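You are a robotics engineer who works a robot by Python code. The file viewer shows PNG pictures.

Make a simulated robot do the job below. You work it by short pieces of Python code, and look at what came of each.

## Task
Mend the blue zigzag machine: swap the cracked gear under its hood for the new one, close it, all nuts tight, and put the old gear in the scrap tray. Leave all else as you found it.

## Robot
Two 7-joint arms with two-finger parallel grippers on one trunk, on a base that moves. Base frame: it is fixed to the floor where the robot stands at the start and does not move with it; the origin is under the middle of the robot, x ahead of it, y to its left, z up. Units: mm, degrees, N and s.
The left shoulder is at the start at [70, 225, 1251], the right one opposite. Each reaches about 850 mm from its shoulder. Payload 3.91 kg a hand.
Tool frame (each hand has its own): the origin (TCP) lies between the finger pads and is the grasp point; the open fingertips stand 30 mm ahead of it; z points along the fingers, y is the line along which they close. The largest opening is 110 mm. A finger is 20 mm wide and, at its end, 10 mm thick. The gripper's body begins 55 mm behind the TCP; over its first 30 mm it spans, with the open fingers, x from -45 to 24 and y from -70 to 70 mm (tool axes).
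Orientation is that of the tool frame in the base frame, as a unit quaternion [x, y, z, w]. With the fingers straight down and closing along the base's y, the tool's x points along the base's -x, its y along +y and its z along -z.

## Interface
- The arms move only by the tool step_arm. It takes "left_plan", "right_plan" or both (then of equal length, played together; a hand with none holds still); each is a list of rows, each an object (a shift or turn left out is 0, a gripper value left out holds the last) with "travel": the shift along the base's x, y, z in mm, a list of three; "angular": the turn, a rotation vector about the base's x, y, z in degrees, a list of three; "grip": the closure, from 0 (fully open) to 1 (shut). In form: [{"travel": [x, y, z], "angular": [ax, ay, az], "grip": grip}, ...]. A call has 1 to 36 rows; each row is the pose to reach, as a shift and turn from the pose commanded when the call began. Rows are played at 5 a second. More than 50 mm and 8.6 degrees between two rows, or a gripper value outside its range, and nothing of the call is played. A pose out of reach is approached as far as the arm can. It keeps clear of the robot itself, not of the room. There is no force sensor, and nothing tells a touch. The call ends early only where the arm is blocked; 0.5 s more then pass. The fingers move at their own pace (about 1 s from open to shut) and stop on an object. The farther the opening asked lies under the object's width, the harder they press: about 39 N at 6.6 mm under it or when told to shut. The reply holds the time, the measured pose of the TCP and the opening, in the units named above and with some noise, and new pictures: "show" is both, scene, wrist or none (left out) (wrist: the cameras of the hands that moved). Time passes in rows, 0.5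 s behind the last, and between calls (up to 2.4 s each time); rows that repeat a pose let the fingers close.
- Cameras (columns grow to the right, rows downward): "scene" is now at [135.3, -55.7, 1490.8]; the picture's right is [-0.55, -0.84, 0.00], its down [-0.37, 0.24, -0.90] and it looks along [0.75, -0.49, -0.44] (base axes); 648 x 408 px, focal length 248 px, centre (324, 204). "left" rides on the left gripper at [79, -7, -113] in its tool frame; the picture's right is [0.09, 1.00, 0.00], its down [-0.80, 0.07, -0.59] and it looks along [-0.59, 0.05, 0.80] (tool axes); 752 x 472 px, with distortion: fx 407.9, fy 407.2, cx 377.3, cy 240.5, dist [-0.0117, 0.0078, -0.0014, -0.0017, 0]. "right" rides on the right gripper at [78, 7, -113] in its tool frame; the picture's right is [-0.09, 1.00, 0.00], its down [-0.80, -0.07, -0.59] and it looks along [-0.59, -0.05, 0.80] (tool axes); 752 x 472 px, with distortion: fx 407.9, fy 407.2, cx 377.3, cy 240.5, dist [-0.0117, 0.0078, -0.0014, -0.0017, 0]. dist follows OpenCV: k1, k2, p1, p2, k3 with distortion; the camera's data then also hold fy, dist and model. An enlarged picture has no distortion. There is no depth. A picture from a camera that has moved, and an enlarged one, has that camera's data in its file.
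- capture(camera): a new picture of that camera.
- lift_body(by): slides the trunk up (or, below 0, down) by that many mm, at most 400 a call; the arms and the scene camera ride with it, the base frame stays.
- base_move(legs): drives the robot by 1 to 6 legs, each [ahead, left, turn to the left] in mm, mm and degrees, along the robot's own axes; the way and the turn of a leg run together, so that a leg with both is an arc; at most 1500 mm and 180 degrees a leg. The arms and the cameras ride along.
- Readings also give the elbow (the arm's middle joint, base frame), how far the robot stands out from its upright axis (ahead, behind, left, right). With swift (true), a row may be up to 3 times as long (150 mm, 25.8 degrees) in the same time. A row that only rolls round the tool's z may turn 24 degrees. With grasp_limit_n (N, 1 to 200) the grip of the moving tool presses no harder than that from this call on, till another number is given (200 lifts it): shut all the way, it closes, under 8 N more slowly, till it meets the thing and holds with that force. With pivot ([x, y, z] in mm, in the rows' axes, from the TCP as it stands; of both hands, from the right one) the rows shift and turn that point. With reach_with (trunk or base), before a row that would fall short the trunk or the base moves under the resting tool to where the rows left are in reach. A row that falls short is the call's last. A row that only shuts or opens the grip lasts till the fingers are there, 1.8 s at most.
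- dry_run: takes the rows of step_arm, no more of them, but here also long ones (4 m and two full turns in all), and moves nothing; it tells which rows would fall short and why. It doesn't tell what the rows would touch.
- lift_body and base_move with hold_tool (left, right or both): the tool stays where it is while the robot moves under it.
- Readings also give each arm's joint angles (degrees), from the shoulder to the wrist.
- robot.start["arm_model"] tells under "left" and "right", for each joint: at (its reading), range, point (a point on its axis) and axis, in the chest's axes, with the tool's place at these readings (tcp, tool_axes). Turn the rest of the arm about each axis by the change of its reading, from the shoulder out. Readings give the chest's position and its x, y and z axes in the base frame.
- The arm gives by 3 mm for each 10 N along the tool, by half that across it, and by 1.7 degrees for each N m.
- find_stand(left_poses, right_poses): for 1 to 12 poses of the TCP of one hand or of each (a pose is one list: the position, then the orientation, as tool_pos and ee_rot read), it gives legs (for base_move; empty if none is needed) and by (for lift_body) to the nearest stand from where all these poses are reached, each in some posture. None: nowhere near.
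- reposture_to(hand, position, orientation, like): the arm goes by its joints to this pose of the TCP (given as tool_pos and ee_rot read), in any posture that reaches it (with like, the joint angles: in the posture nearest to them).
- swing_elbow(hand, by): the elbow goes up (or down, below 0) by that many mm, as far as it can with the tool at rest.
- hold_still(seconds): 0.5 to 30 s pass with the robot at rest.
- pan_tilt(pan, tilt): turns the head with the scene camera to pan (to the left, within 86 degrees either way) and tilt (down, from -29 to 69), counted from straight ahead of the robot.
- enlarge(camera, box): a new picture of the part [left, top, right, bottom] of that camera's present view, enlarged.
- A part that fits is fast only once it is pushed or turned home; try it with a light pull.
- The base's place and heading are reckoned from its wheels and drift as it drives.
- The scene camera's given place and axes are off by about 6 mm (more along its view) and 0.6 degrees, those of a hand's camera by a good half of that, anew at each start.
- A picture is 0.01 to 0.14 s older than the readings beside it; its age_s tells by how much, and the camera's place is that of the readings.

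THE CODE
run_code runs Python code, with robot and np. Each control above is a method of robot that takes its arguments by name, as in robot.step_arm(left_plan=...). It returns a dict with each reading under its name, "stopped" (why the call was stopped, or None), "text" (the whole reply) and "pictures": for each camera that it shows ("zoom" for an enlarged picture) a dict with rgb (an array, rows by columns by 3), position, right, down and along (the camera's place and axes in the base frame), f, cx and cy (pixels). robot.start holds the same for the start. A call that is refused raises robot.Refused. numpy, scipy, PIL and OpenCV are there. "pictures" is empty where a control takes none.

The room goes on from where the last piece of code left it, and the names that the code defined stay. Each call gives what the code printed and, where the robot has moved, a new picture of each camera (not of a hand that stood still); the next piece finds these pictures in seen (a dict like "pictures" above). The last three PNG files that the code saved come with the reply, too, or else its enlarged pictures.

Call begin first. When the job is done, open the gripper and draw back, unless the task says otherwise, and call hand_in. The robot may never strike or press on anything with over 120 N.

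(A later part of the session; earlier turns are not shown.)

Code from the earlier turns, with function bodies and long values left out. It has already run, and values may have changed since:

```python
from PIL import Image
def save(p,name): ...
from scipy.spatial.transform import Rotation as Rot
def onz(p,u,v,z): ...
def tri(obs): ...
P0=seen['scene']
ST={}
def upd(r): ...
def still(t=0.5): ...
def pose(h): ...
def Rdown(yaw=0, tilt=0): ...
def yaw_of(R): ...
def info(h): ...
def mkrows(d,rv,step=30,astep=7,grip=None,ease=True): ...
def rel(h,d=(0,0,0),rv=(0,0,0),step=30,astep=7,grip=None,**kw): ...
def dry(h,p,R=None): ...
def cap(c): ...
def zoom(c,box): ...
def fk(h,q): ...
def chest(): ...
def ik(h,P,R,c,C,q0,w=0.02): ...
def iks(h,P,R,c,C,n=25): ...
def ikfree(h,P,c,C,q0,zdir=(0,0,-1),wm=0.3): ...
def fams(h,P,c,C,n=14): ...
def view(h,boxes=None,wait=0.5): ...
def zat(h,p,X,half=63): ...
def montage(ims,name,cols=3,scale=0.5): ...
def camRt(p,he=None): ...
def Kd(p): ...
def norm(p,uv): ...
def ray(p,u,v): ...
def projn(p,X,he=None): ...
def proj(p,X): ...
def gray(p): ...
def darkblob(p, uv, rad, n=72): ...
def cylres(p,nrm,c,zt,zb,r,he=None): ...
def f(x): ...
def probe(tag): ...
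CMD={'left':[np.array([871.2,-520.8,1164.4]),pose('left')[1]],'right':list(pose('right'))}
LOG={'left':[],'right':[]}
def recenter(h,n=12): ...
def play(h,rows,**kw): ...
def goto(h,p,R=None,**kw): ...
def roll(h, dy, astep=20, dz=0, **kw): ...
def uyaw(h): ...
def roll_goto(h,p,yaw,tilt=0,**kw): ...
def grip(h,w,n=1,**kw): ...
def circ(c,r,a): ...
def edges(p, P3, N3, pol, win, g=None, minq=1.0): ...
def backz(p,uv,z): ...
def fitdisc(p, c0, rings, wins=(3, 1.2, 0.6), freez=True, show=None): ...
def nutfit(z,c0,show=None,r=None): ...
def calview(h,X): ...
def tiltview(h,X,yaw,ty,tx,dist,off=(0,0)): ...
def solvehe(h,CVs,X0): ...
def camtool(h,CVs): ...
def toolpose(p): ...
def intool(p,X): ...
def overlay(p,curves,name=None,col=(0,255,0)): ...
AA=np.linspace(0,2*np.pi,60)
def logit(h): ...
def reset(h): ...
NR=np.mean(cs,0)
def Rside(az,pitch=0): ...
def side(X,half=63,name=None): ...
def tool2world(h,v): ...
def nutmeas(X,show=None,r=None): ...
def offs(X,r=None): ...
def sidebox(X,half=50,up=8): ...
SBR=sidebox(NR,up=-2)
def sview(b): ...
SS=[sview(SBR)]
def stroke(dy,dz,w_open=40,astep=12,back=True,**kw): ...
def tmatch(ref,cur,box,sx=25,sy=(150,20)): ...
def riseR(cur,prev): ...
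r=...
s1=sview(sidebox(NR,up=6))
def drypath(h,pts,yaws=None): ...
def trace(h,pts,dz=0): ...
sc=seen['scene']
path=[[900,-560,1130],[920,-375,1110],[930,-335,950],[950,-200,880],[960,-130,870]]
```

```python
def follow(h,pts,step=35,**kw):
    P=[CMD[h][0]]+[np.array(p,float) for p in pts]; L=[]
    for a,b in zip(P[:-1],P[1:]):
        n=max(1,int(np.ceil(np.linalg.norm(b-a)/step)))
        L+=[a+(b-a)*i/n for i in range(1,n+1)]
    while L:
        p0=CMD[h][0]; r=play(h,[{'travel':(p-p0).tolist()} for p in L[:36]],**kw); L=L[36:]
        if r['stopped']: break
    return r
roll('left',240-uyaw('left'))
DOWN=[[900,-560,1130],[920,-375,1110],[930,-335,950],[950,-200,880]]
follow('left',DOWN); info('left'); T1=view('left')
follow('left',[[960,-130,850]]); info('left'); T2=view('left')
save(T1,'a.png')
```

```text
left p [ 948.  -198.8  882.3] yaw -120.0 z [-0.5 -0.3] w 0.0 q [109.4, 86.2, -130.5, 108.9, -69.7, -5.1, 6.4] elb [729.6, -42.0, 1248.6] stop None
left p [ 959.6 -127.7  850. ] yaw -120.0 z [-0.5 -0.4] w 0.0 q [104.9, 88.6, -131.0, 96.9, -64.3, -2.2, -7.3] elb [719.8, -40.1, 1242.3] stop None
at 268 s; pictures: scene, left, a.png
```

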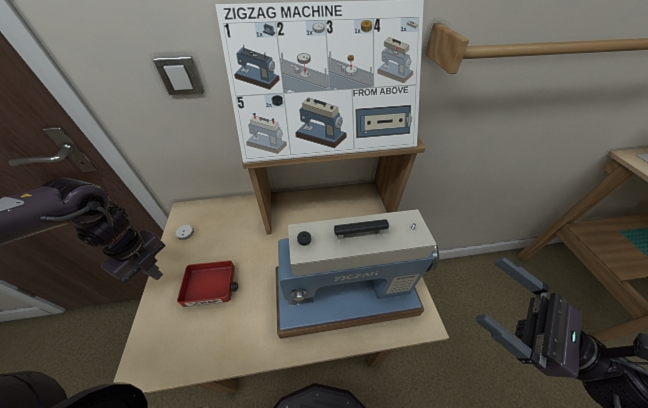

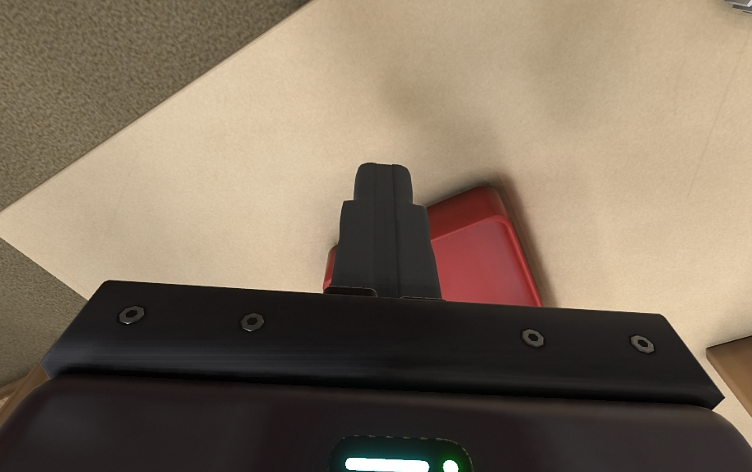

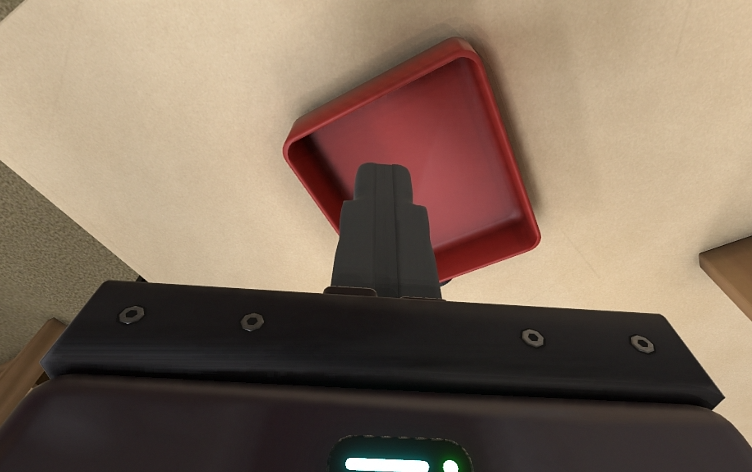

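```python
print(ST['time_s']); print(r.keys())
sc2=cap('scene'); print(onz(sc2,234,286,757))
save(zoom('scene',[170,245,280,315]),'a.png')
s1=sview(SBR); save(s1,'b.png'); print(tmatch(SS[0],s1,(200,440,400,470),sx=60,sy=(60,2)))
grip('left',60,grasp_limit_n=200)
follow('left',[[945,-240,900],[935,-310,880]]); info('left'); T3=view('left')
```

```text
268.3
dict_keys(['stopped', 'text', 'time_s', 'left_tool_pos', 'left_ee_rot', 'left_width', 'left_joint angles', 'left_elbow', 'right_tool_pos', 'right_ee_rot', 'right_width', 'right_joint angles', 'right_elbow', "left joints allow a turn about the tool's z of", 'trunk travel left (down, up)', 'robot x, y, heading', 'stands out', 'chest position', 'chest axes', 'head pan, tilt', 'pictures'])
[ 951.09 -306.52  757.  ]
(array([9.9 , 1.36]), np.float32(0.9796065))
left p [ 934.6 -310.6  881.4] yaw -119.8 z [-0.3 -0. ] w 60.0 q [98.6, 70.9, -121.4, 116.6, -67.8, -7.5, 28.6] elb [800.5, -82.2, 1256.8] stop None
at 272 s; pictures: scene, left, a.png, b.png
```

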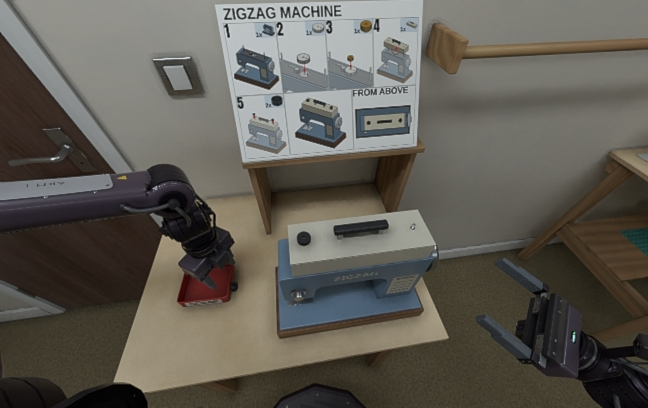

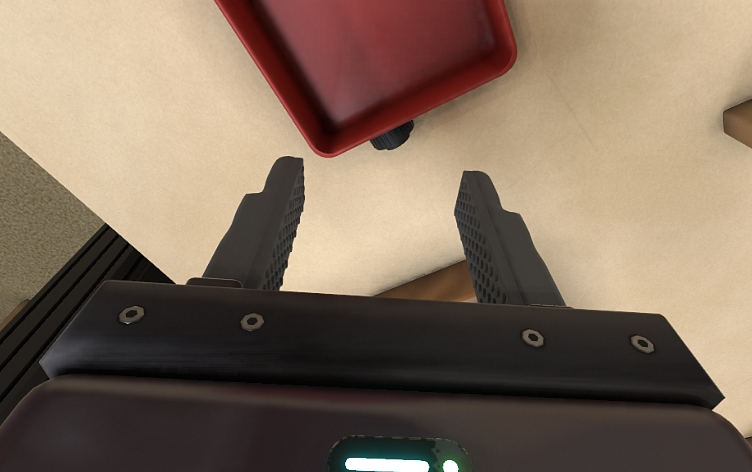

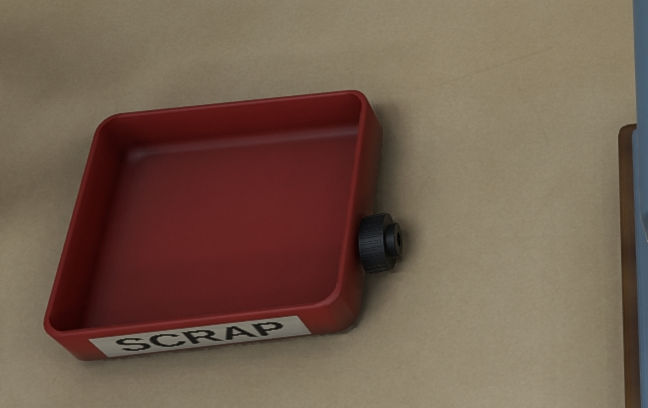

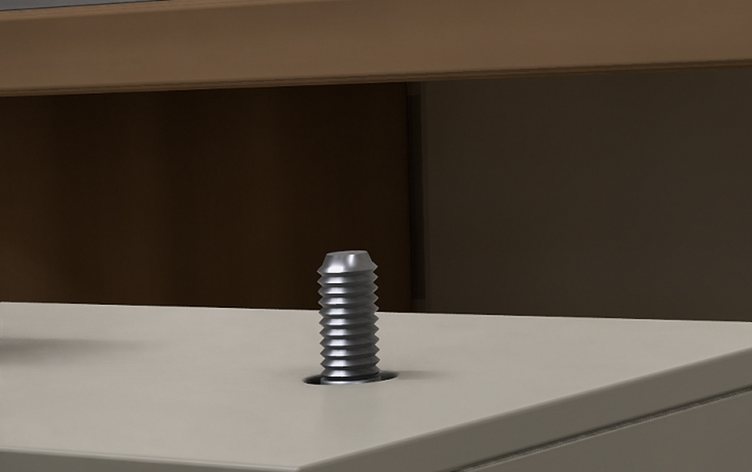

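```python
NF=np.array([945,-315,763.])
ZT=[]
for P,yaw in (([945,-325,870],180),([950,-305,860],125),([945,-300,850],94)):
    print(drypath('left',[P],[yaw]))
    r=roll_goto('left',P,yaw); info('left')
    p=view('left'); z=zat('left',p,NF,half=70); ZT.append((p,z))
montage([z['rgb'] for p,z in ZT[:2]],'a.png',cols=2,scale=1); save(ZT[2][1],'b.png'); montage([p['rgb'] for p,z in ZT[:2]],'c.png',cols=2,scale=1)
```

```text
every row is in reach
left p [ 944.4 -325.5  870.5] yaw -179.7 z [-0.3  0.5] w 60.0 q [96.8, 66.2, -121.3, 113.7, -66.3, -7.3, -29.3] elb [818.5, -96.9, 1257.8] stop None
every row is in reach
left p [ 950.3 -305.2  857.9] yaw 125.0 z [0.1 0.1] w 60.0 q [97.5, 68.1, -124.5, 111.7, -63.2, -7.6, -88.7] elb [810.9, -91.9, 1251.8] stop None
every row is in reach
left p [ 944.9 -300.5  848.9] yaw 93.8 z [0.2 0.4] w 60.0 q [95.9, 69.2, -124.7, 111.9, -61.9, -9.0, -121.0] elb [805.4, -84.8, 1247.2] stop None
at 280 s; pictures: scene, left, a.png, b.png, c.png
```

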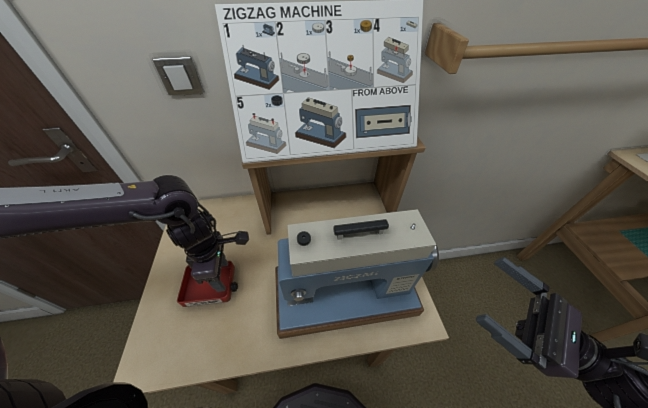

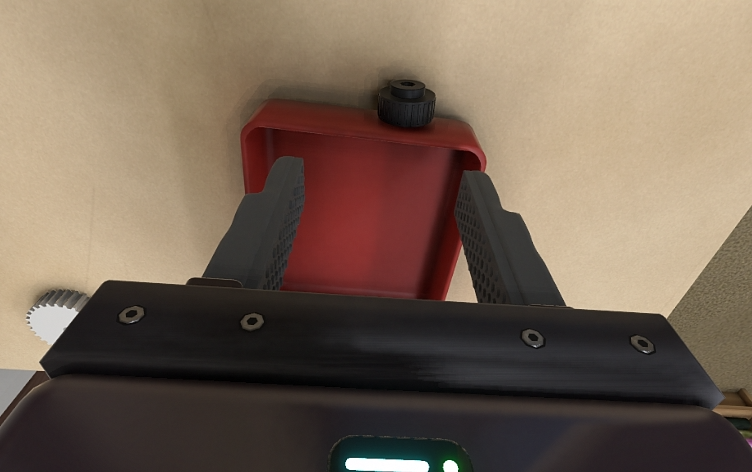

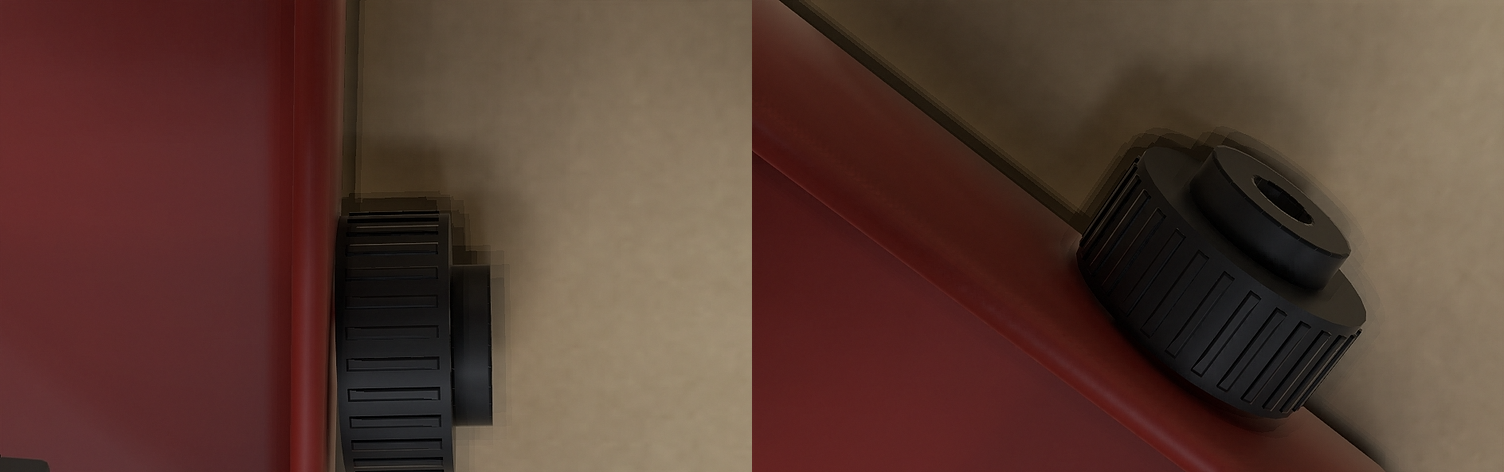

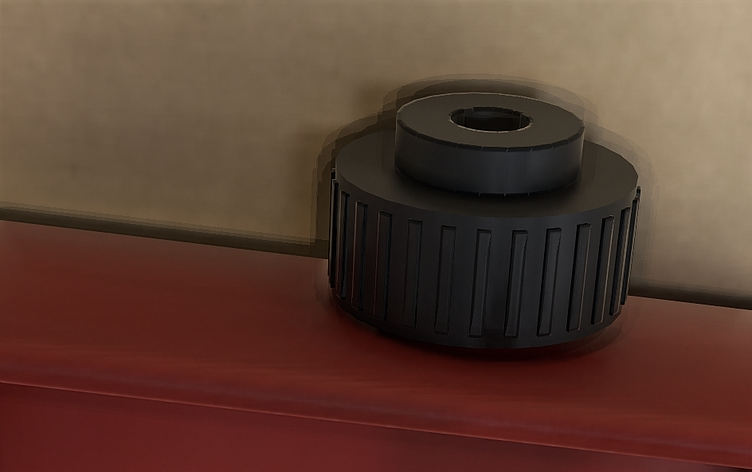

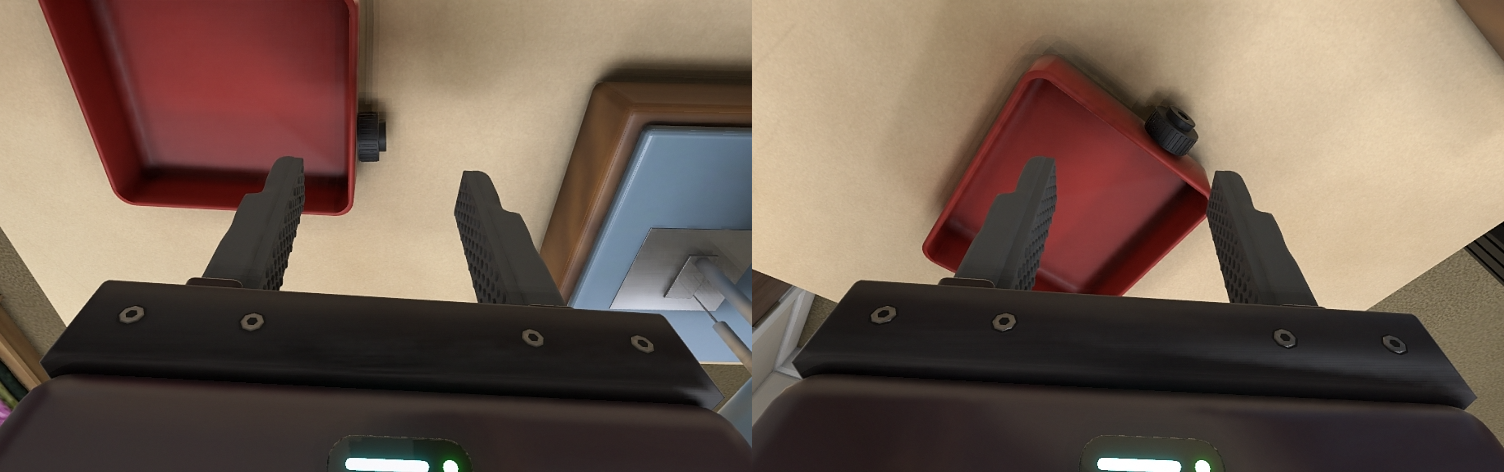

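```python
z0,z1,z2=[z for p,z in ZT]
Cb,e=tri([(z0,491,345),(z1,1283-752,199),(z2,490,119)]); print(Cb,e)
def circ3(c,n,r,a=AA):
    n=np.array(n,float);n/=np.linalg.norm(n); u=np.cross(n,[0,0,1.]) if abs(n[2])<0.9 else np.cross(n,[1.,0,0]); u/=np.linalg.norm(u); v=np.cross(n,u)
    return c+r*(np.outer(np.cos(a),u)+np.outer(np.sin(a),v))
# wall direction
w1=onz(z2,0,222,Cb[2]-13); w2=onz(z2,751,308,Cb[2]-13); print(w1,w2,np.degrees(np.arctan2(*(w1-w2)[1::-1])))
n=Rot.from_euler('z',3,degrees=True).apply([0,1,0])
ims=[overlay(z,[circ3(Cb,n,7.8),circ3(Cb+4*n,n,13),circ3(Cb+15*n,n,13)]) for z in (z0,z1,z2)]
montage(ims,'a.png',cols=2,scale=0.9)
p0,p1,p2=[p for p,z in ZT]
print('tray rim corners',tri([(p0,352,213),(p1,1211-752,195),(p2,485,162)]),tri([(p1,1045-752,77),(p2,250,130),(T3,513,62)]))
```

```text
[ 936.99 -328.13  768.05] [0.69, 0.55, 0.14]
[ 980.2  -308.25  755.05] [ 907.15 -311.02  755.05] 2.16675341986359
tray rim corners (array([ 903.34, -311.56,  796.71]), [1.02, 4.85, 4.49]) (array([1002.82, -307.52,  796.  ]), [1.98, 0.72, 1.54])
at 280 s; pictures: a.png
```

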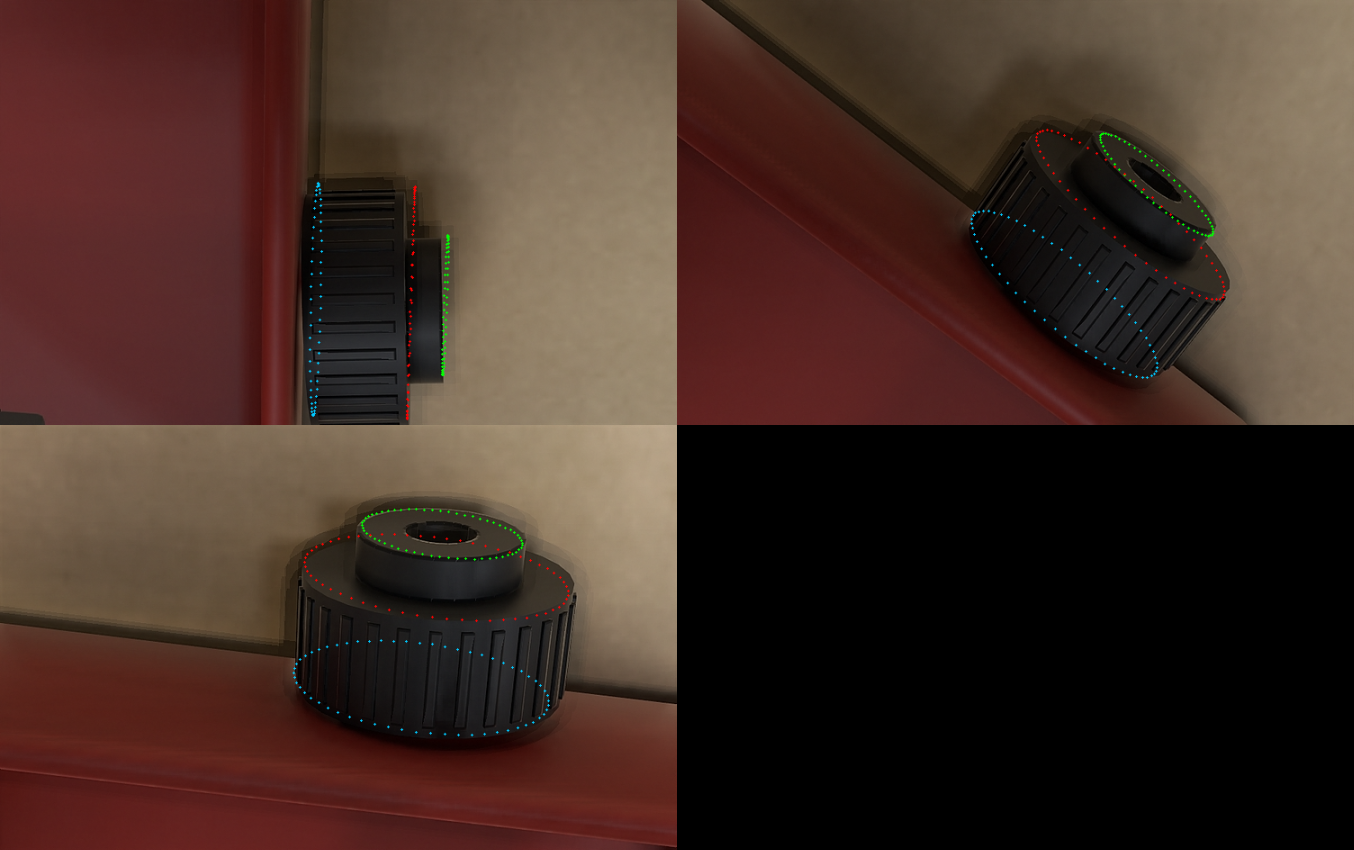

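```python
ZTAB=755.
grip('left',42)
goto('left',[940,-325,870])
roll_goto('left',[937,-328,830],270); info('left')
def drylist(h,poses):
    p0,R0=CMD[h]
    return robot.dry_run(**{h+'_plan':[{'travel':(np.array(P,float)-p0).tolist(),'angular':(R*R0.inv()).as_rotvec(degrees=True).tolist()} for P,R in poses]})['text']
for N,yw in (([840,-200],270),([840,-250],230),([850,-250],180),([1040,-160],180)):
    Rf=Rdown(yw,-47); Pf=np.array(N+[775.])-Rf.apply([0,0,22])
    print(N,yw,drylist('left',[([937,-325,790],Rdown(270)),([937,-335,850],Rdown(270)),(N+[850],Rdown(yw)),(Pf+[0,0,40],Rf),(Pf,Rf)]))
p=view('left'); save(zat('left',p,[937,-320,775],half=80),'a.png')
```

```text
left p [ 936.6 -326.5  830.6] yaw -90.0 z [-0.3 -0.2] w 42.2 q [81.1, 66.4, -110.5, 110.3, -64.0, -12.6, 56.8] elb [814.1, -95.3, 1222.0] stop None
[840, -200] 270 every row is in reach
[840, -250] 230 left hand would fall short: row 4, 5 (row 4: joint 3, 5 at its end (1 is at the shoulder); short by 6.0 mm and 11.0 degrees; another posture of the arm reaches the last pose; with reach_with the robot looks for a place from which the rows are in reach)
[850, -250] 180 every row is in reach
[1040, -160] 180 every row is in reach
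at 286 s; pictures: scene, left, a.png
```

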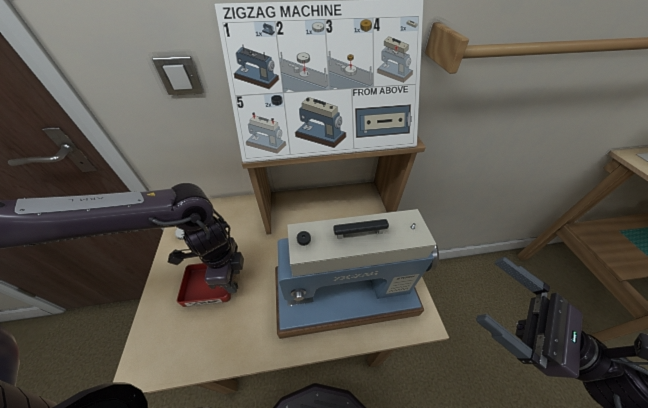

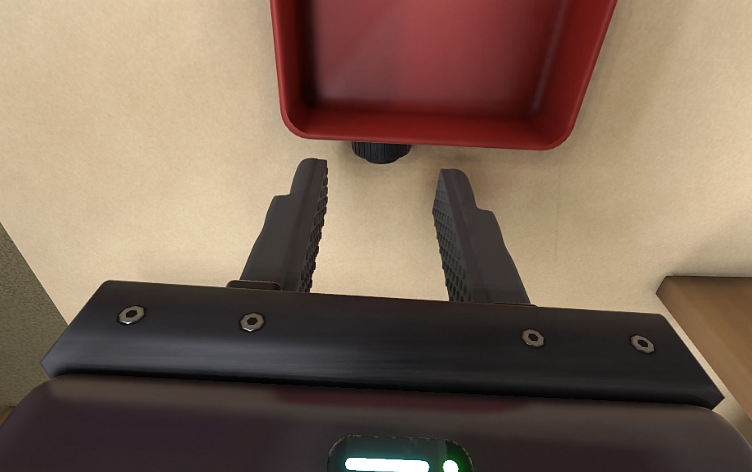

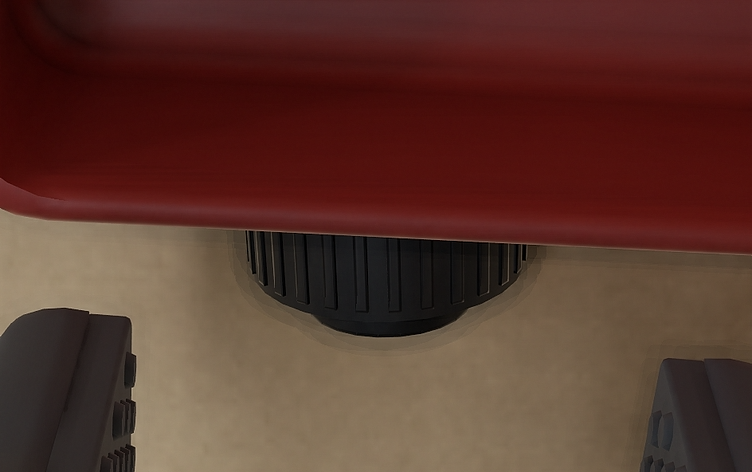

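```python
goto('left',[937.3,-326.5,789.5],Rdown(270.5),step=10); info('left')
def sz(X,half=54,name=None):
    p=cap('scene'); p['hand']='scene'; z=zat('scene',p,X,half)
    if name: save(z,name)
    return z
sz([937,-320,775],half=30,name='a.png')
p=view('left'); save(zat('left',p,[937,-320,775],half=100),'b.png')
```

```text
left p [ 938.3 -325.3  789.6] yaw -89.4 z [-0.2 -0.2] w 42.2 q [77.4, 63.1, -113.5, 105.1, -57.4, -13.9, 54.8] elb [825.0, -107.3, 1206.9] stop None
at 288 s; pictures: scene, left, a.png, b.png
```

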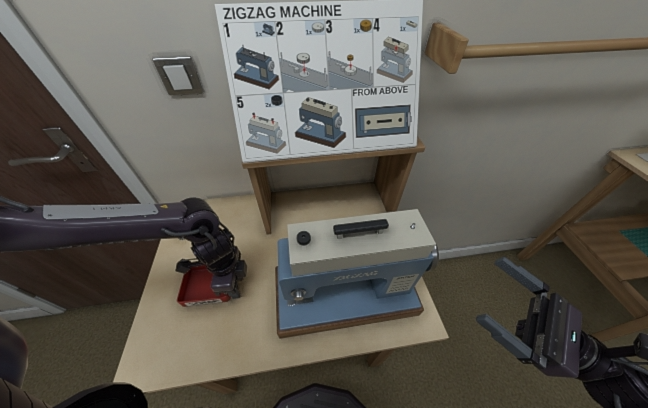

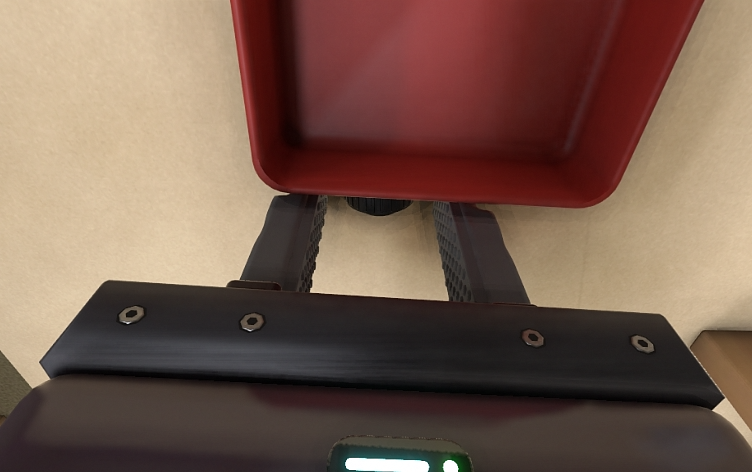

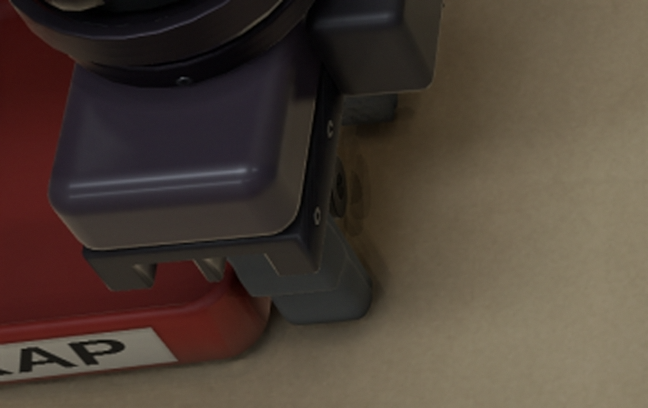

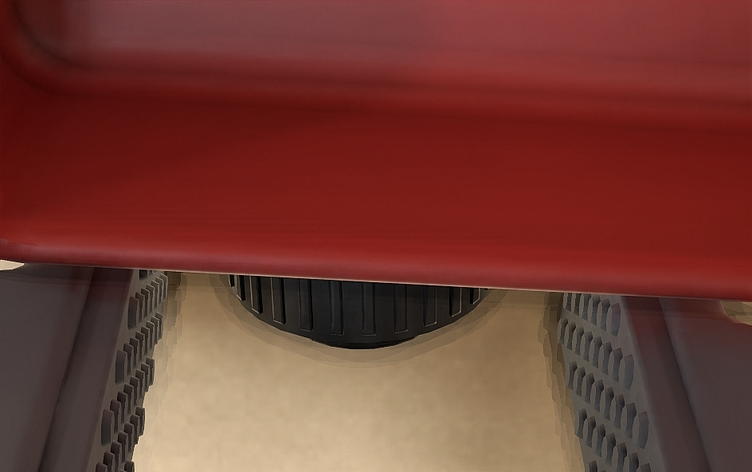

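```python
rel('left',(-0.5,2.5,-0.5))
grip('left',0,grasp_limit_n=12); info('left')
rel('left',(0,-5,3),step=3); rel('left',(0,-20,3),step=8); info('left')
HB=[300,130,470,237]
ims=[zoom('left',HB)['rgb']]
still(10); ims.append(zoom('left',HB)['rgb']); print(ST['left_width'])
follow('left',[[850,-345,795],[840,-200,795]],step=25); ims.append(zoom('left',HB)['rgb']); info('left')
montage(ims,'a.png',cols=3,scale=0.66)
```

```text
left p [ 937.8 -324.7  791.5] yaw -89.5 z [0.1 0.1] w 23.6 q [77.3, 63.6, -113.4, 105.4, -57.2, -14.3, 54.4] elb [823.9, -107.2, 1209.3] stop None
left p [ 935.1 -346.9  794.7] yaw -89.5 z [-0.1  0.1] w 23.5 q [77.2, 60.3, -112.1, 105.9, -59.2, -14.8, 58.4] elb [834.0, -119.7, 1206.7] stop None
23.5
left p [ 839.5 -199.   795.6] yaw -89.5 z [-0.1 -0.1] w 23.5 q [71.5, 93.8, -115.9, 118.4, -48.7, -18.2, 32.9] elb [689.4, -28.5, 1242.1] stop None
at 305 s; pictures: scene, left, a.png
```

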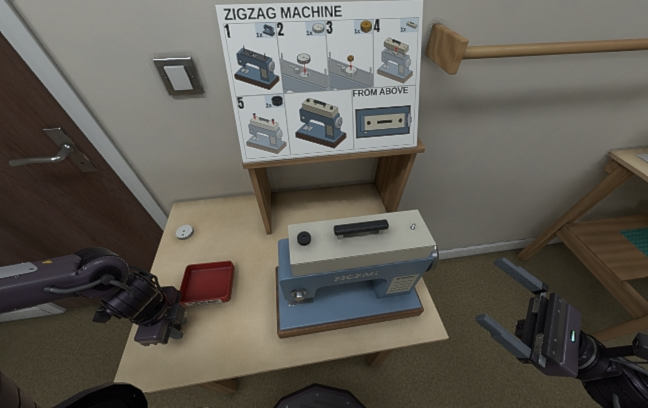

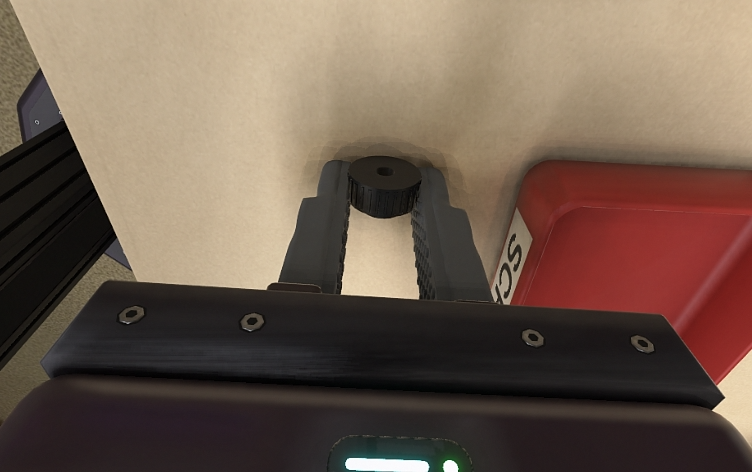

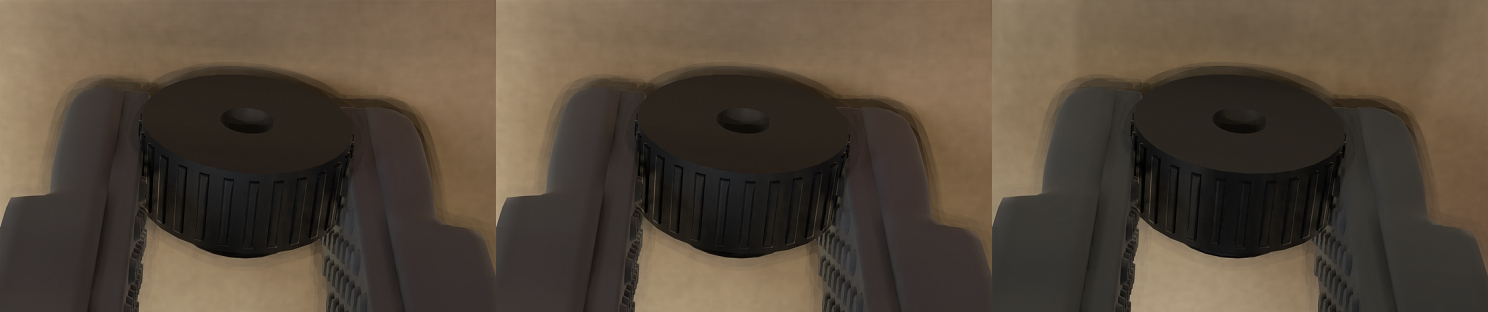

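```python
Rf=Rdown(270.5,-50)
print(drylist('left',[([815,-200,805],Rdown(270.5)),([815,-215,800],Rf),([815,-215,784],Rf)]))
goto('left',[815,-200,805],step=15)
r=goto('left',[815,-215,800],Rf,astep=5); info('left')
r=goto('left',[815,-215,786],step=5); info('left')
sz([815,-200,770],half=40,name='a.png'); save(zoom('left',HB),'b.png')
```

```text
every row is in reach
left p [ 814.2 -214.4  798.3] yaw -89.0 z [-0.9 42.2] w 23.5 q [83.9, 31.6, -146.3, 112.0, -84.2, -18.6, 105.9] elb [905.4, -243.9, 1197.1] stop None
left p [ 812.4 -214.3  788.1] yaw -89.1 z [-0.6 42.3] w 23.5 q [81.8, 30.6, -146.2, 109.6, -83.5, -19.1, 105.5] elb [902.8, -252.0, 1189.0] stop None
at 311 s; pictures: scene, left, a.png, b.png
```

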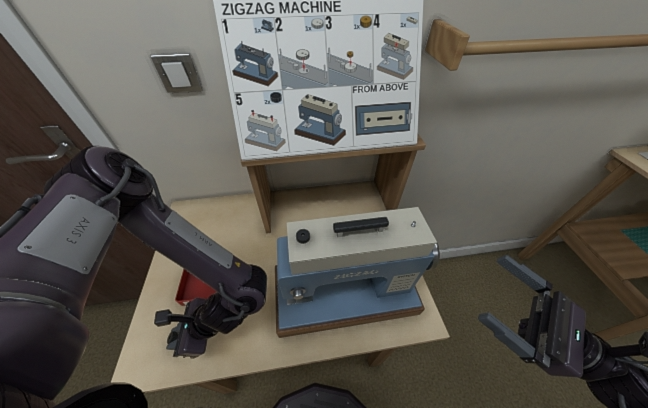

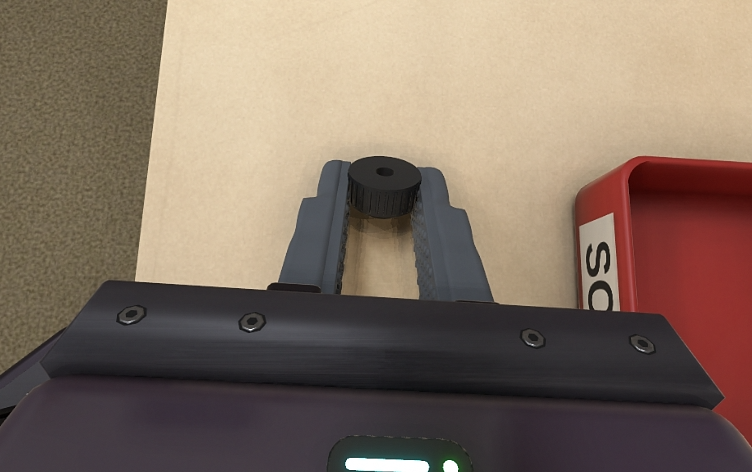

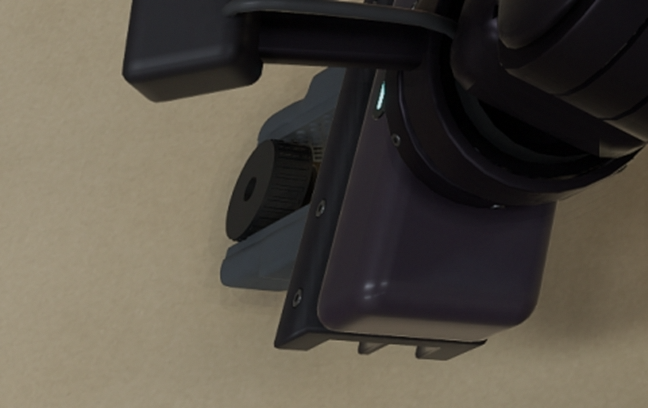

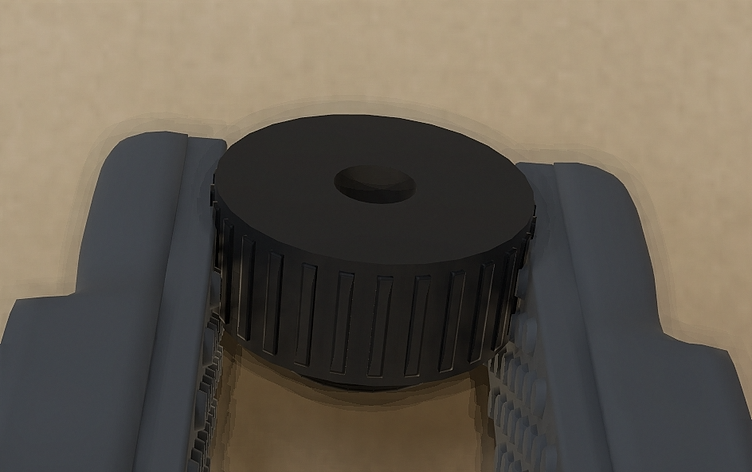

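```python
rel('left',(0,0,-3.5)); info('left'); p=view('left'); print(toolpose(p)[1])
r=play('left',[{'grip':1-w/110} for w in (20,24,28,32,36,42,48)])
still(1); info('left')
sz([815,-200,770],half=40,name='a.png')
```

```text
left p [ 812.4 -214.5  787.9] yaw -89.2 z [-0.7 42.7] w 23.5 q [81.4, 30.2, -146.1, 108.9, -83.7, -18.7, 105.4] elb [903.8, -251.2, 1185.3] stop None
[ 813.96 -215.81  786.52]
left p [ 807.9 -216.3  788.1] yaw -88.9 z [-1.2 42.6] w 46.4 q [81.2, 30.3, -146.0, 109.2, -83.7, -18.2, 105.4] elb [903.4, -250.8, 1182.6] stop None
at 316 s; pictures: scene, left, a.png
```

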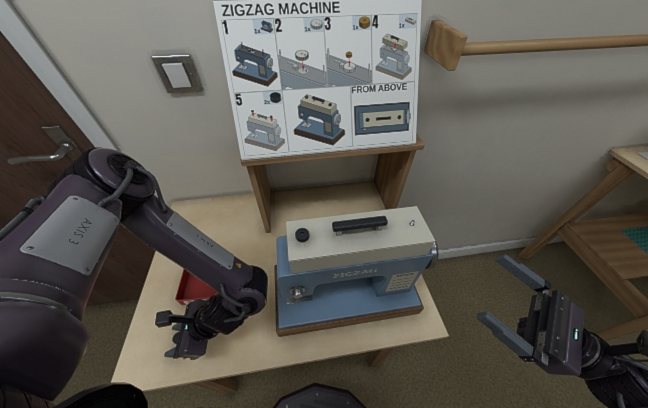

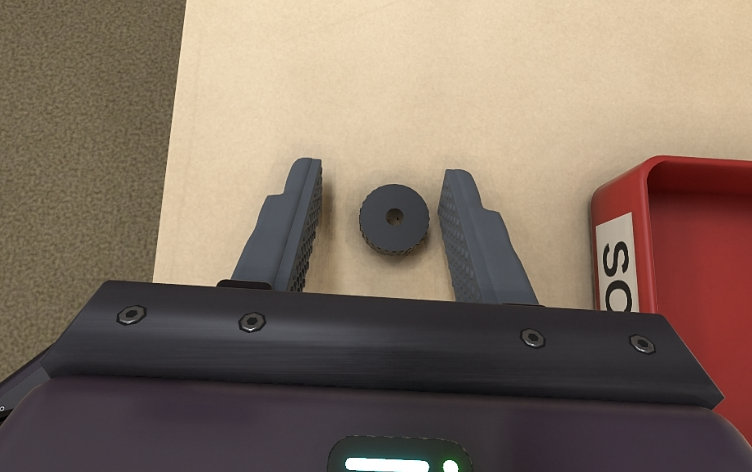

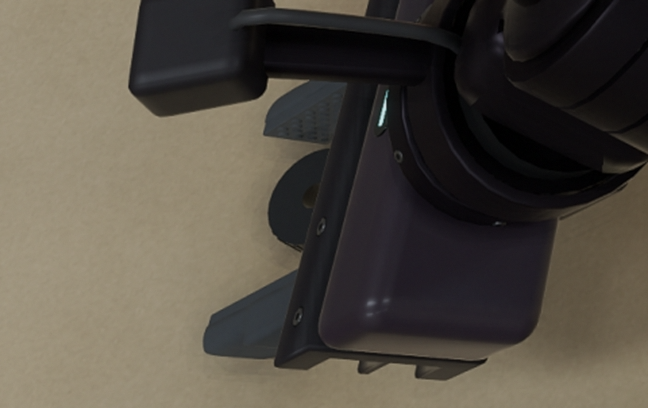

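```python
rel('left',(0,0,35),step=10); info('left')
goto('left',[815,-205,830],Rdown(270.5),astep=6); info('left')
p=view('left'); print(toolpose(p)[1],CMD['left'][0],ST['chest position'])
save(p,'a.png')
```

```text
left p [ 814.9 -213.7  803.9] yaw -89.1 z [-1.  41.8] w 48.4 q [85.5, 32.0, -146.9, 113.5, -83.8, -18.1, 105.5] elb [903.7, -245.0, 1202.0] stop None
left p [ 814.6 -203.8  814.3] yaw -89.5 z [-0.6 -3.4] w 48.4 q [88.6, 103.5, -128.3, 124.1, -54.2, -17.5, 29.2] elb [641.3, -18.8, 1234.5] stop None
[ 815.37 -205.95  814.71] [ 815. -205.  830.] [492.4, -519.9, 1243.6]
at 320 s; pictures: scene, left, a.png
```

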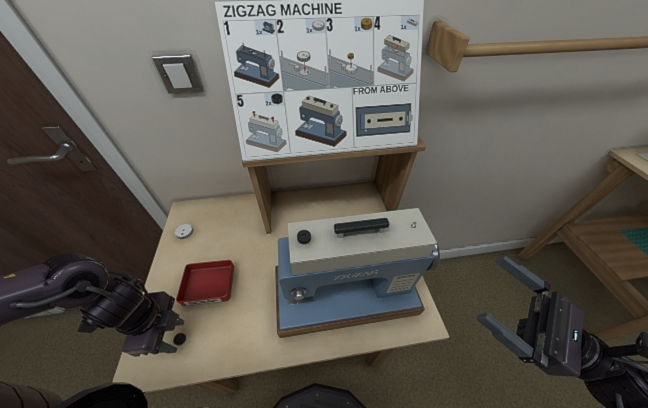

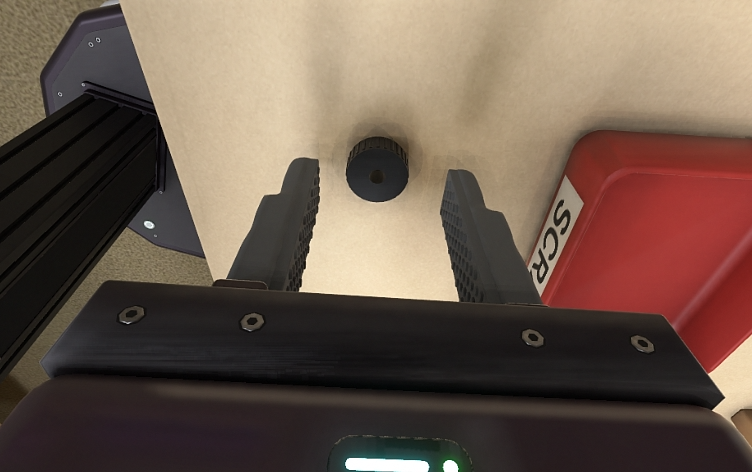

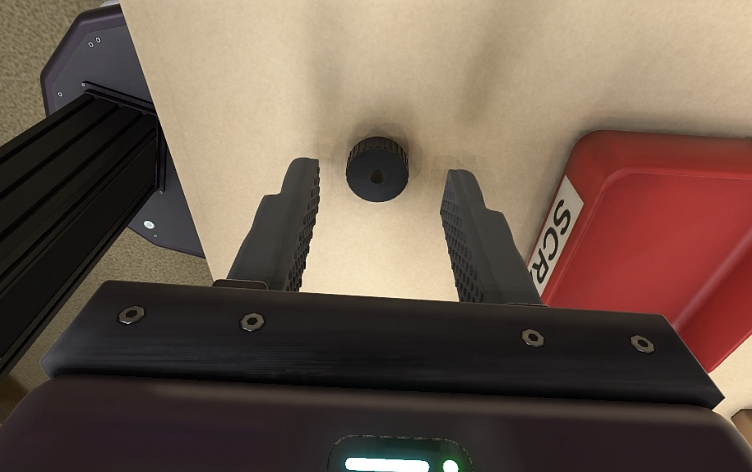

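```python
KNOWN=('time_s','left_tool_pos','left_ee_rot','left_width','left_joint angles','left_elbow','right_tool_pos','right_ee_rot','right_width','right_joint angles','right_elbow','trunk travel','robot x','stands out','chest ','head pan','left joints allow','right joints allow')
class Off(Exception): pass
def play(h,rows,tol=4.5,**kw):
    r=upd(robot.step_arm(**{h+'_plan':rows},**kw))
    ex=[l for l in r['text'].split('\n') if l.strip() and not l.startswith(KNOWN)]
    if ex: print('MSG',ex)
    if r['stopped']:
        print('STOPPED',r['stopped']); reset(h); raise Off('stopped')
    l=rows[-1]; CMD[h]=[CMD[h][0]+np.array(l.get('travel',[0,0,0]),float),Rot.from_rotvec(l.get('angular',[0,0,0]),degrees=True)*CMD[h][1]]
    logit(h); e=LOG[h][-1]
    if np.linalg.norm(e[:3])>tol or np.linalg.norm(e[3:])>max(1.5,tol/3):
        print('OFF TRACK',e); info(h); raise Off('off track')
    return r
reset('left')
goto('left',[815,-205,830],Rdown(270)); info('left')
p=view('left'); X=onz(p,*proj(p,[814,-200,772]),772)
cs=[]
for yaw in (270,225,180):
    roll_goto('left',[815,-205,830],yaw)
    p=view('left'); z=zat('left',p,X if not cs else cs[-1]); 
    if not cs:
        e=darkblob(p,proj(p,X),30); u,v=e[:,0].mean(),e[:,1].max()-23; X=onz(p,u,v,772); z=zat('left',p,X)
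    sh=[]; c,e=nutfit(z,X if not cs else cs[-1],sh); cs.append(c); print(c,e)
Image.fromarray(sh[0]).save('a.png')
recenter('left')
```

```text
left p [ 813.4 -204.1  831.1] yaw -90.0 z [-0.1  0.1] w 48.4 q [82.6, 102.8, -120.3, 127.6, -57.8, -20.4, 33.6] elb [646.3, -22.2, 1238.0] stop None
[ 811.42 -207.25  776.52] 0.04457436425711103
[ 814.23 -209.28  774.94] 0.036117002122868946
[ 812.94 -208.88  774.84] 0.050306116735312045
recenter left [-0.32 -0.17  0.82 -0.01  0.02 -0.03] sd [0.44 0.3  0.31 0.08 0.09 0.05]
at 327 s; pictures: scene, left, a.png
```

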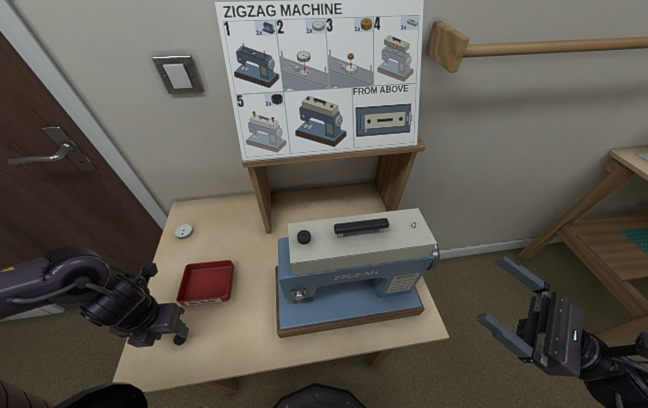

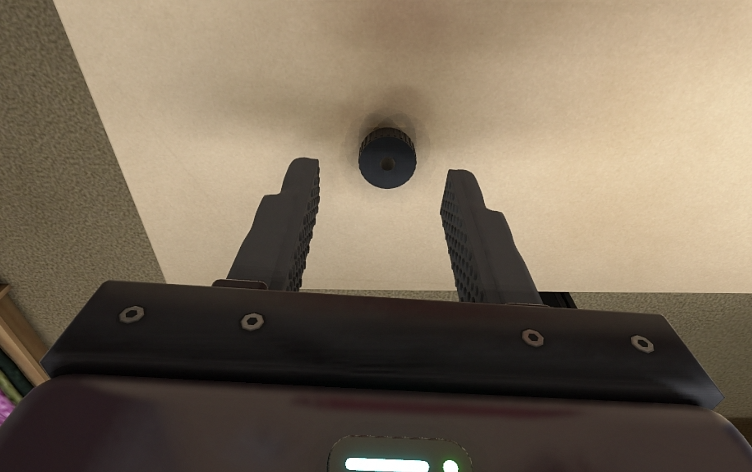

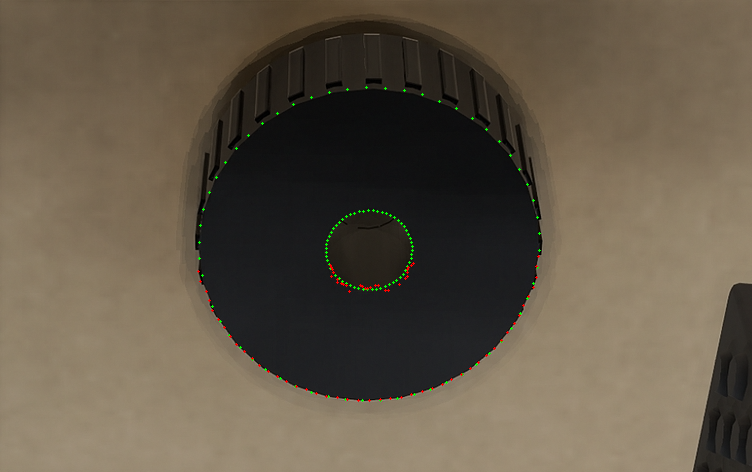

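```python
ZTAB=759.7
N1=np.mean(cs,0)
grip('left',42)
goto('left',N1+[0,0,35],Rdown(180))
t,w,e,c=offs(N1); print(t,w,e,c)
rel('left',w+[0,0,17.2],step=6)
t,w,e,c=offs(N1); print(t,w,e,c)
grip('left',0,grasp_limit_n=15); print(ST['left_width'])
def held(r=None,zt=17.5,show=None):
    p=view('left'); Rt,tt=toolpose(p); X=tt+Rt@np.array([0,0,zt]); z=zat('left',p,X); c,e=nutfit(z,X,r=r,show=show)
    return intool(z,c),round(e,3),ST['left_width']
print(held())
rel('left',(0,0,6),step=3); print(held())
for k in range(3):
    still(8); print(ST['time_s'],held())
follow('left',[[830,-135,799]],step=35); print(held())
roll('left',50); print(held())
follow('left',[[960,-125,799]],step=35); print(held()); info('left')
```

```text
[ 0.21  0.56 34.16] [  0.21  -0.56 -34.16] 0.03392892302722039 [ 813.25 -207.86  775.  ]
[ 1.02 -0.87 17.21] [  1.02   0.87 -17.21] 0.03643054574848925 [ 815.03 -208.29  776.44]
23.5
(array([ 0.44, -0.35, 16.43]), np.float64(0.041), 23.5)
(array([ 0.45, -0.36, 16.43]), np.float64(0.046), 23.5)
341.7 (array([-2.79, -0.11, 20.88]), np.float64(0.092), 23.5)
350.2 (array([-2.12, -0.15, 19.99]), np.float64(0.074), 23.5)
358.7 (array([-1.39, -0.19, 18.98]), np.float64(0.058), 23.5)
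(array([-4.1 ,  0.11, 22.67]), np.float64(0.114), 23.5)
(array([-0.82, -0.19, 18.14]), np.float64(0.041), 23.5)
(array([-5.27,  0.19, 24.26]), np.float64(0.161), 23.5)
left p [ 959.3 -126.2  798.5] yaw -129.8 z [ 0.3 -0. ] w 23.5 q [81.1, 84.1, -116.9, 92.1, -54.0, -2.2, -17.1] elb [738.7, -44.2, 1230.4] stop None
at 364 s; pictures: scene, left, 614_zoom.png, 618_zoom.png, 622_zoom.png
```

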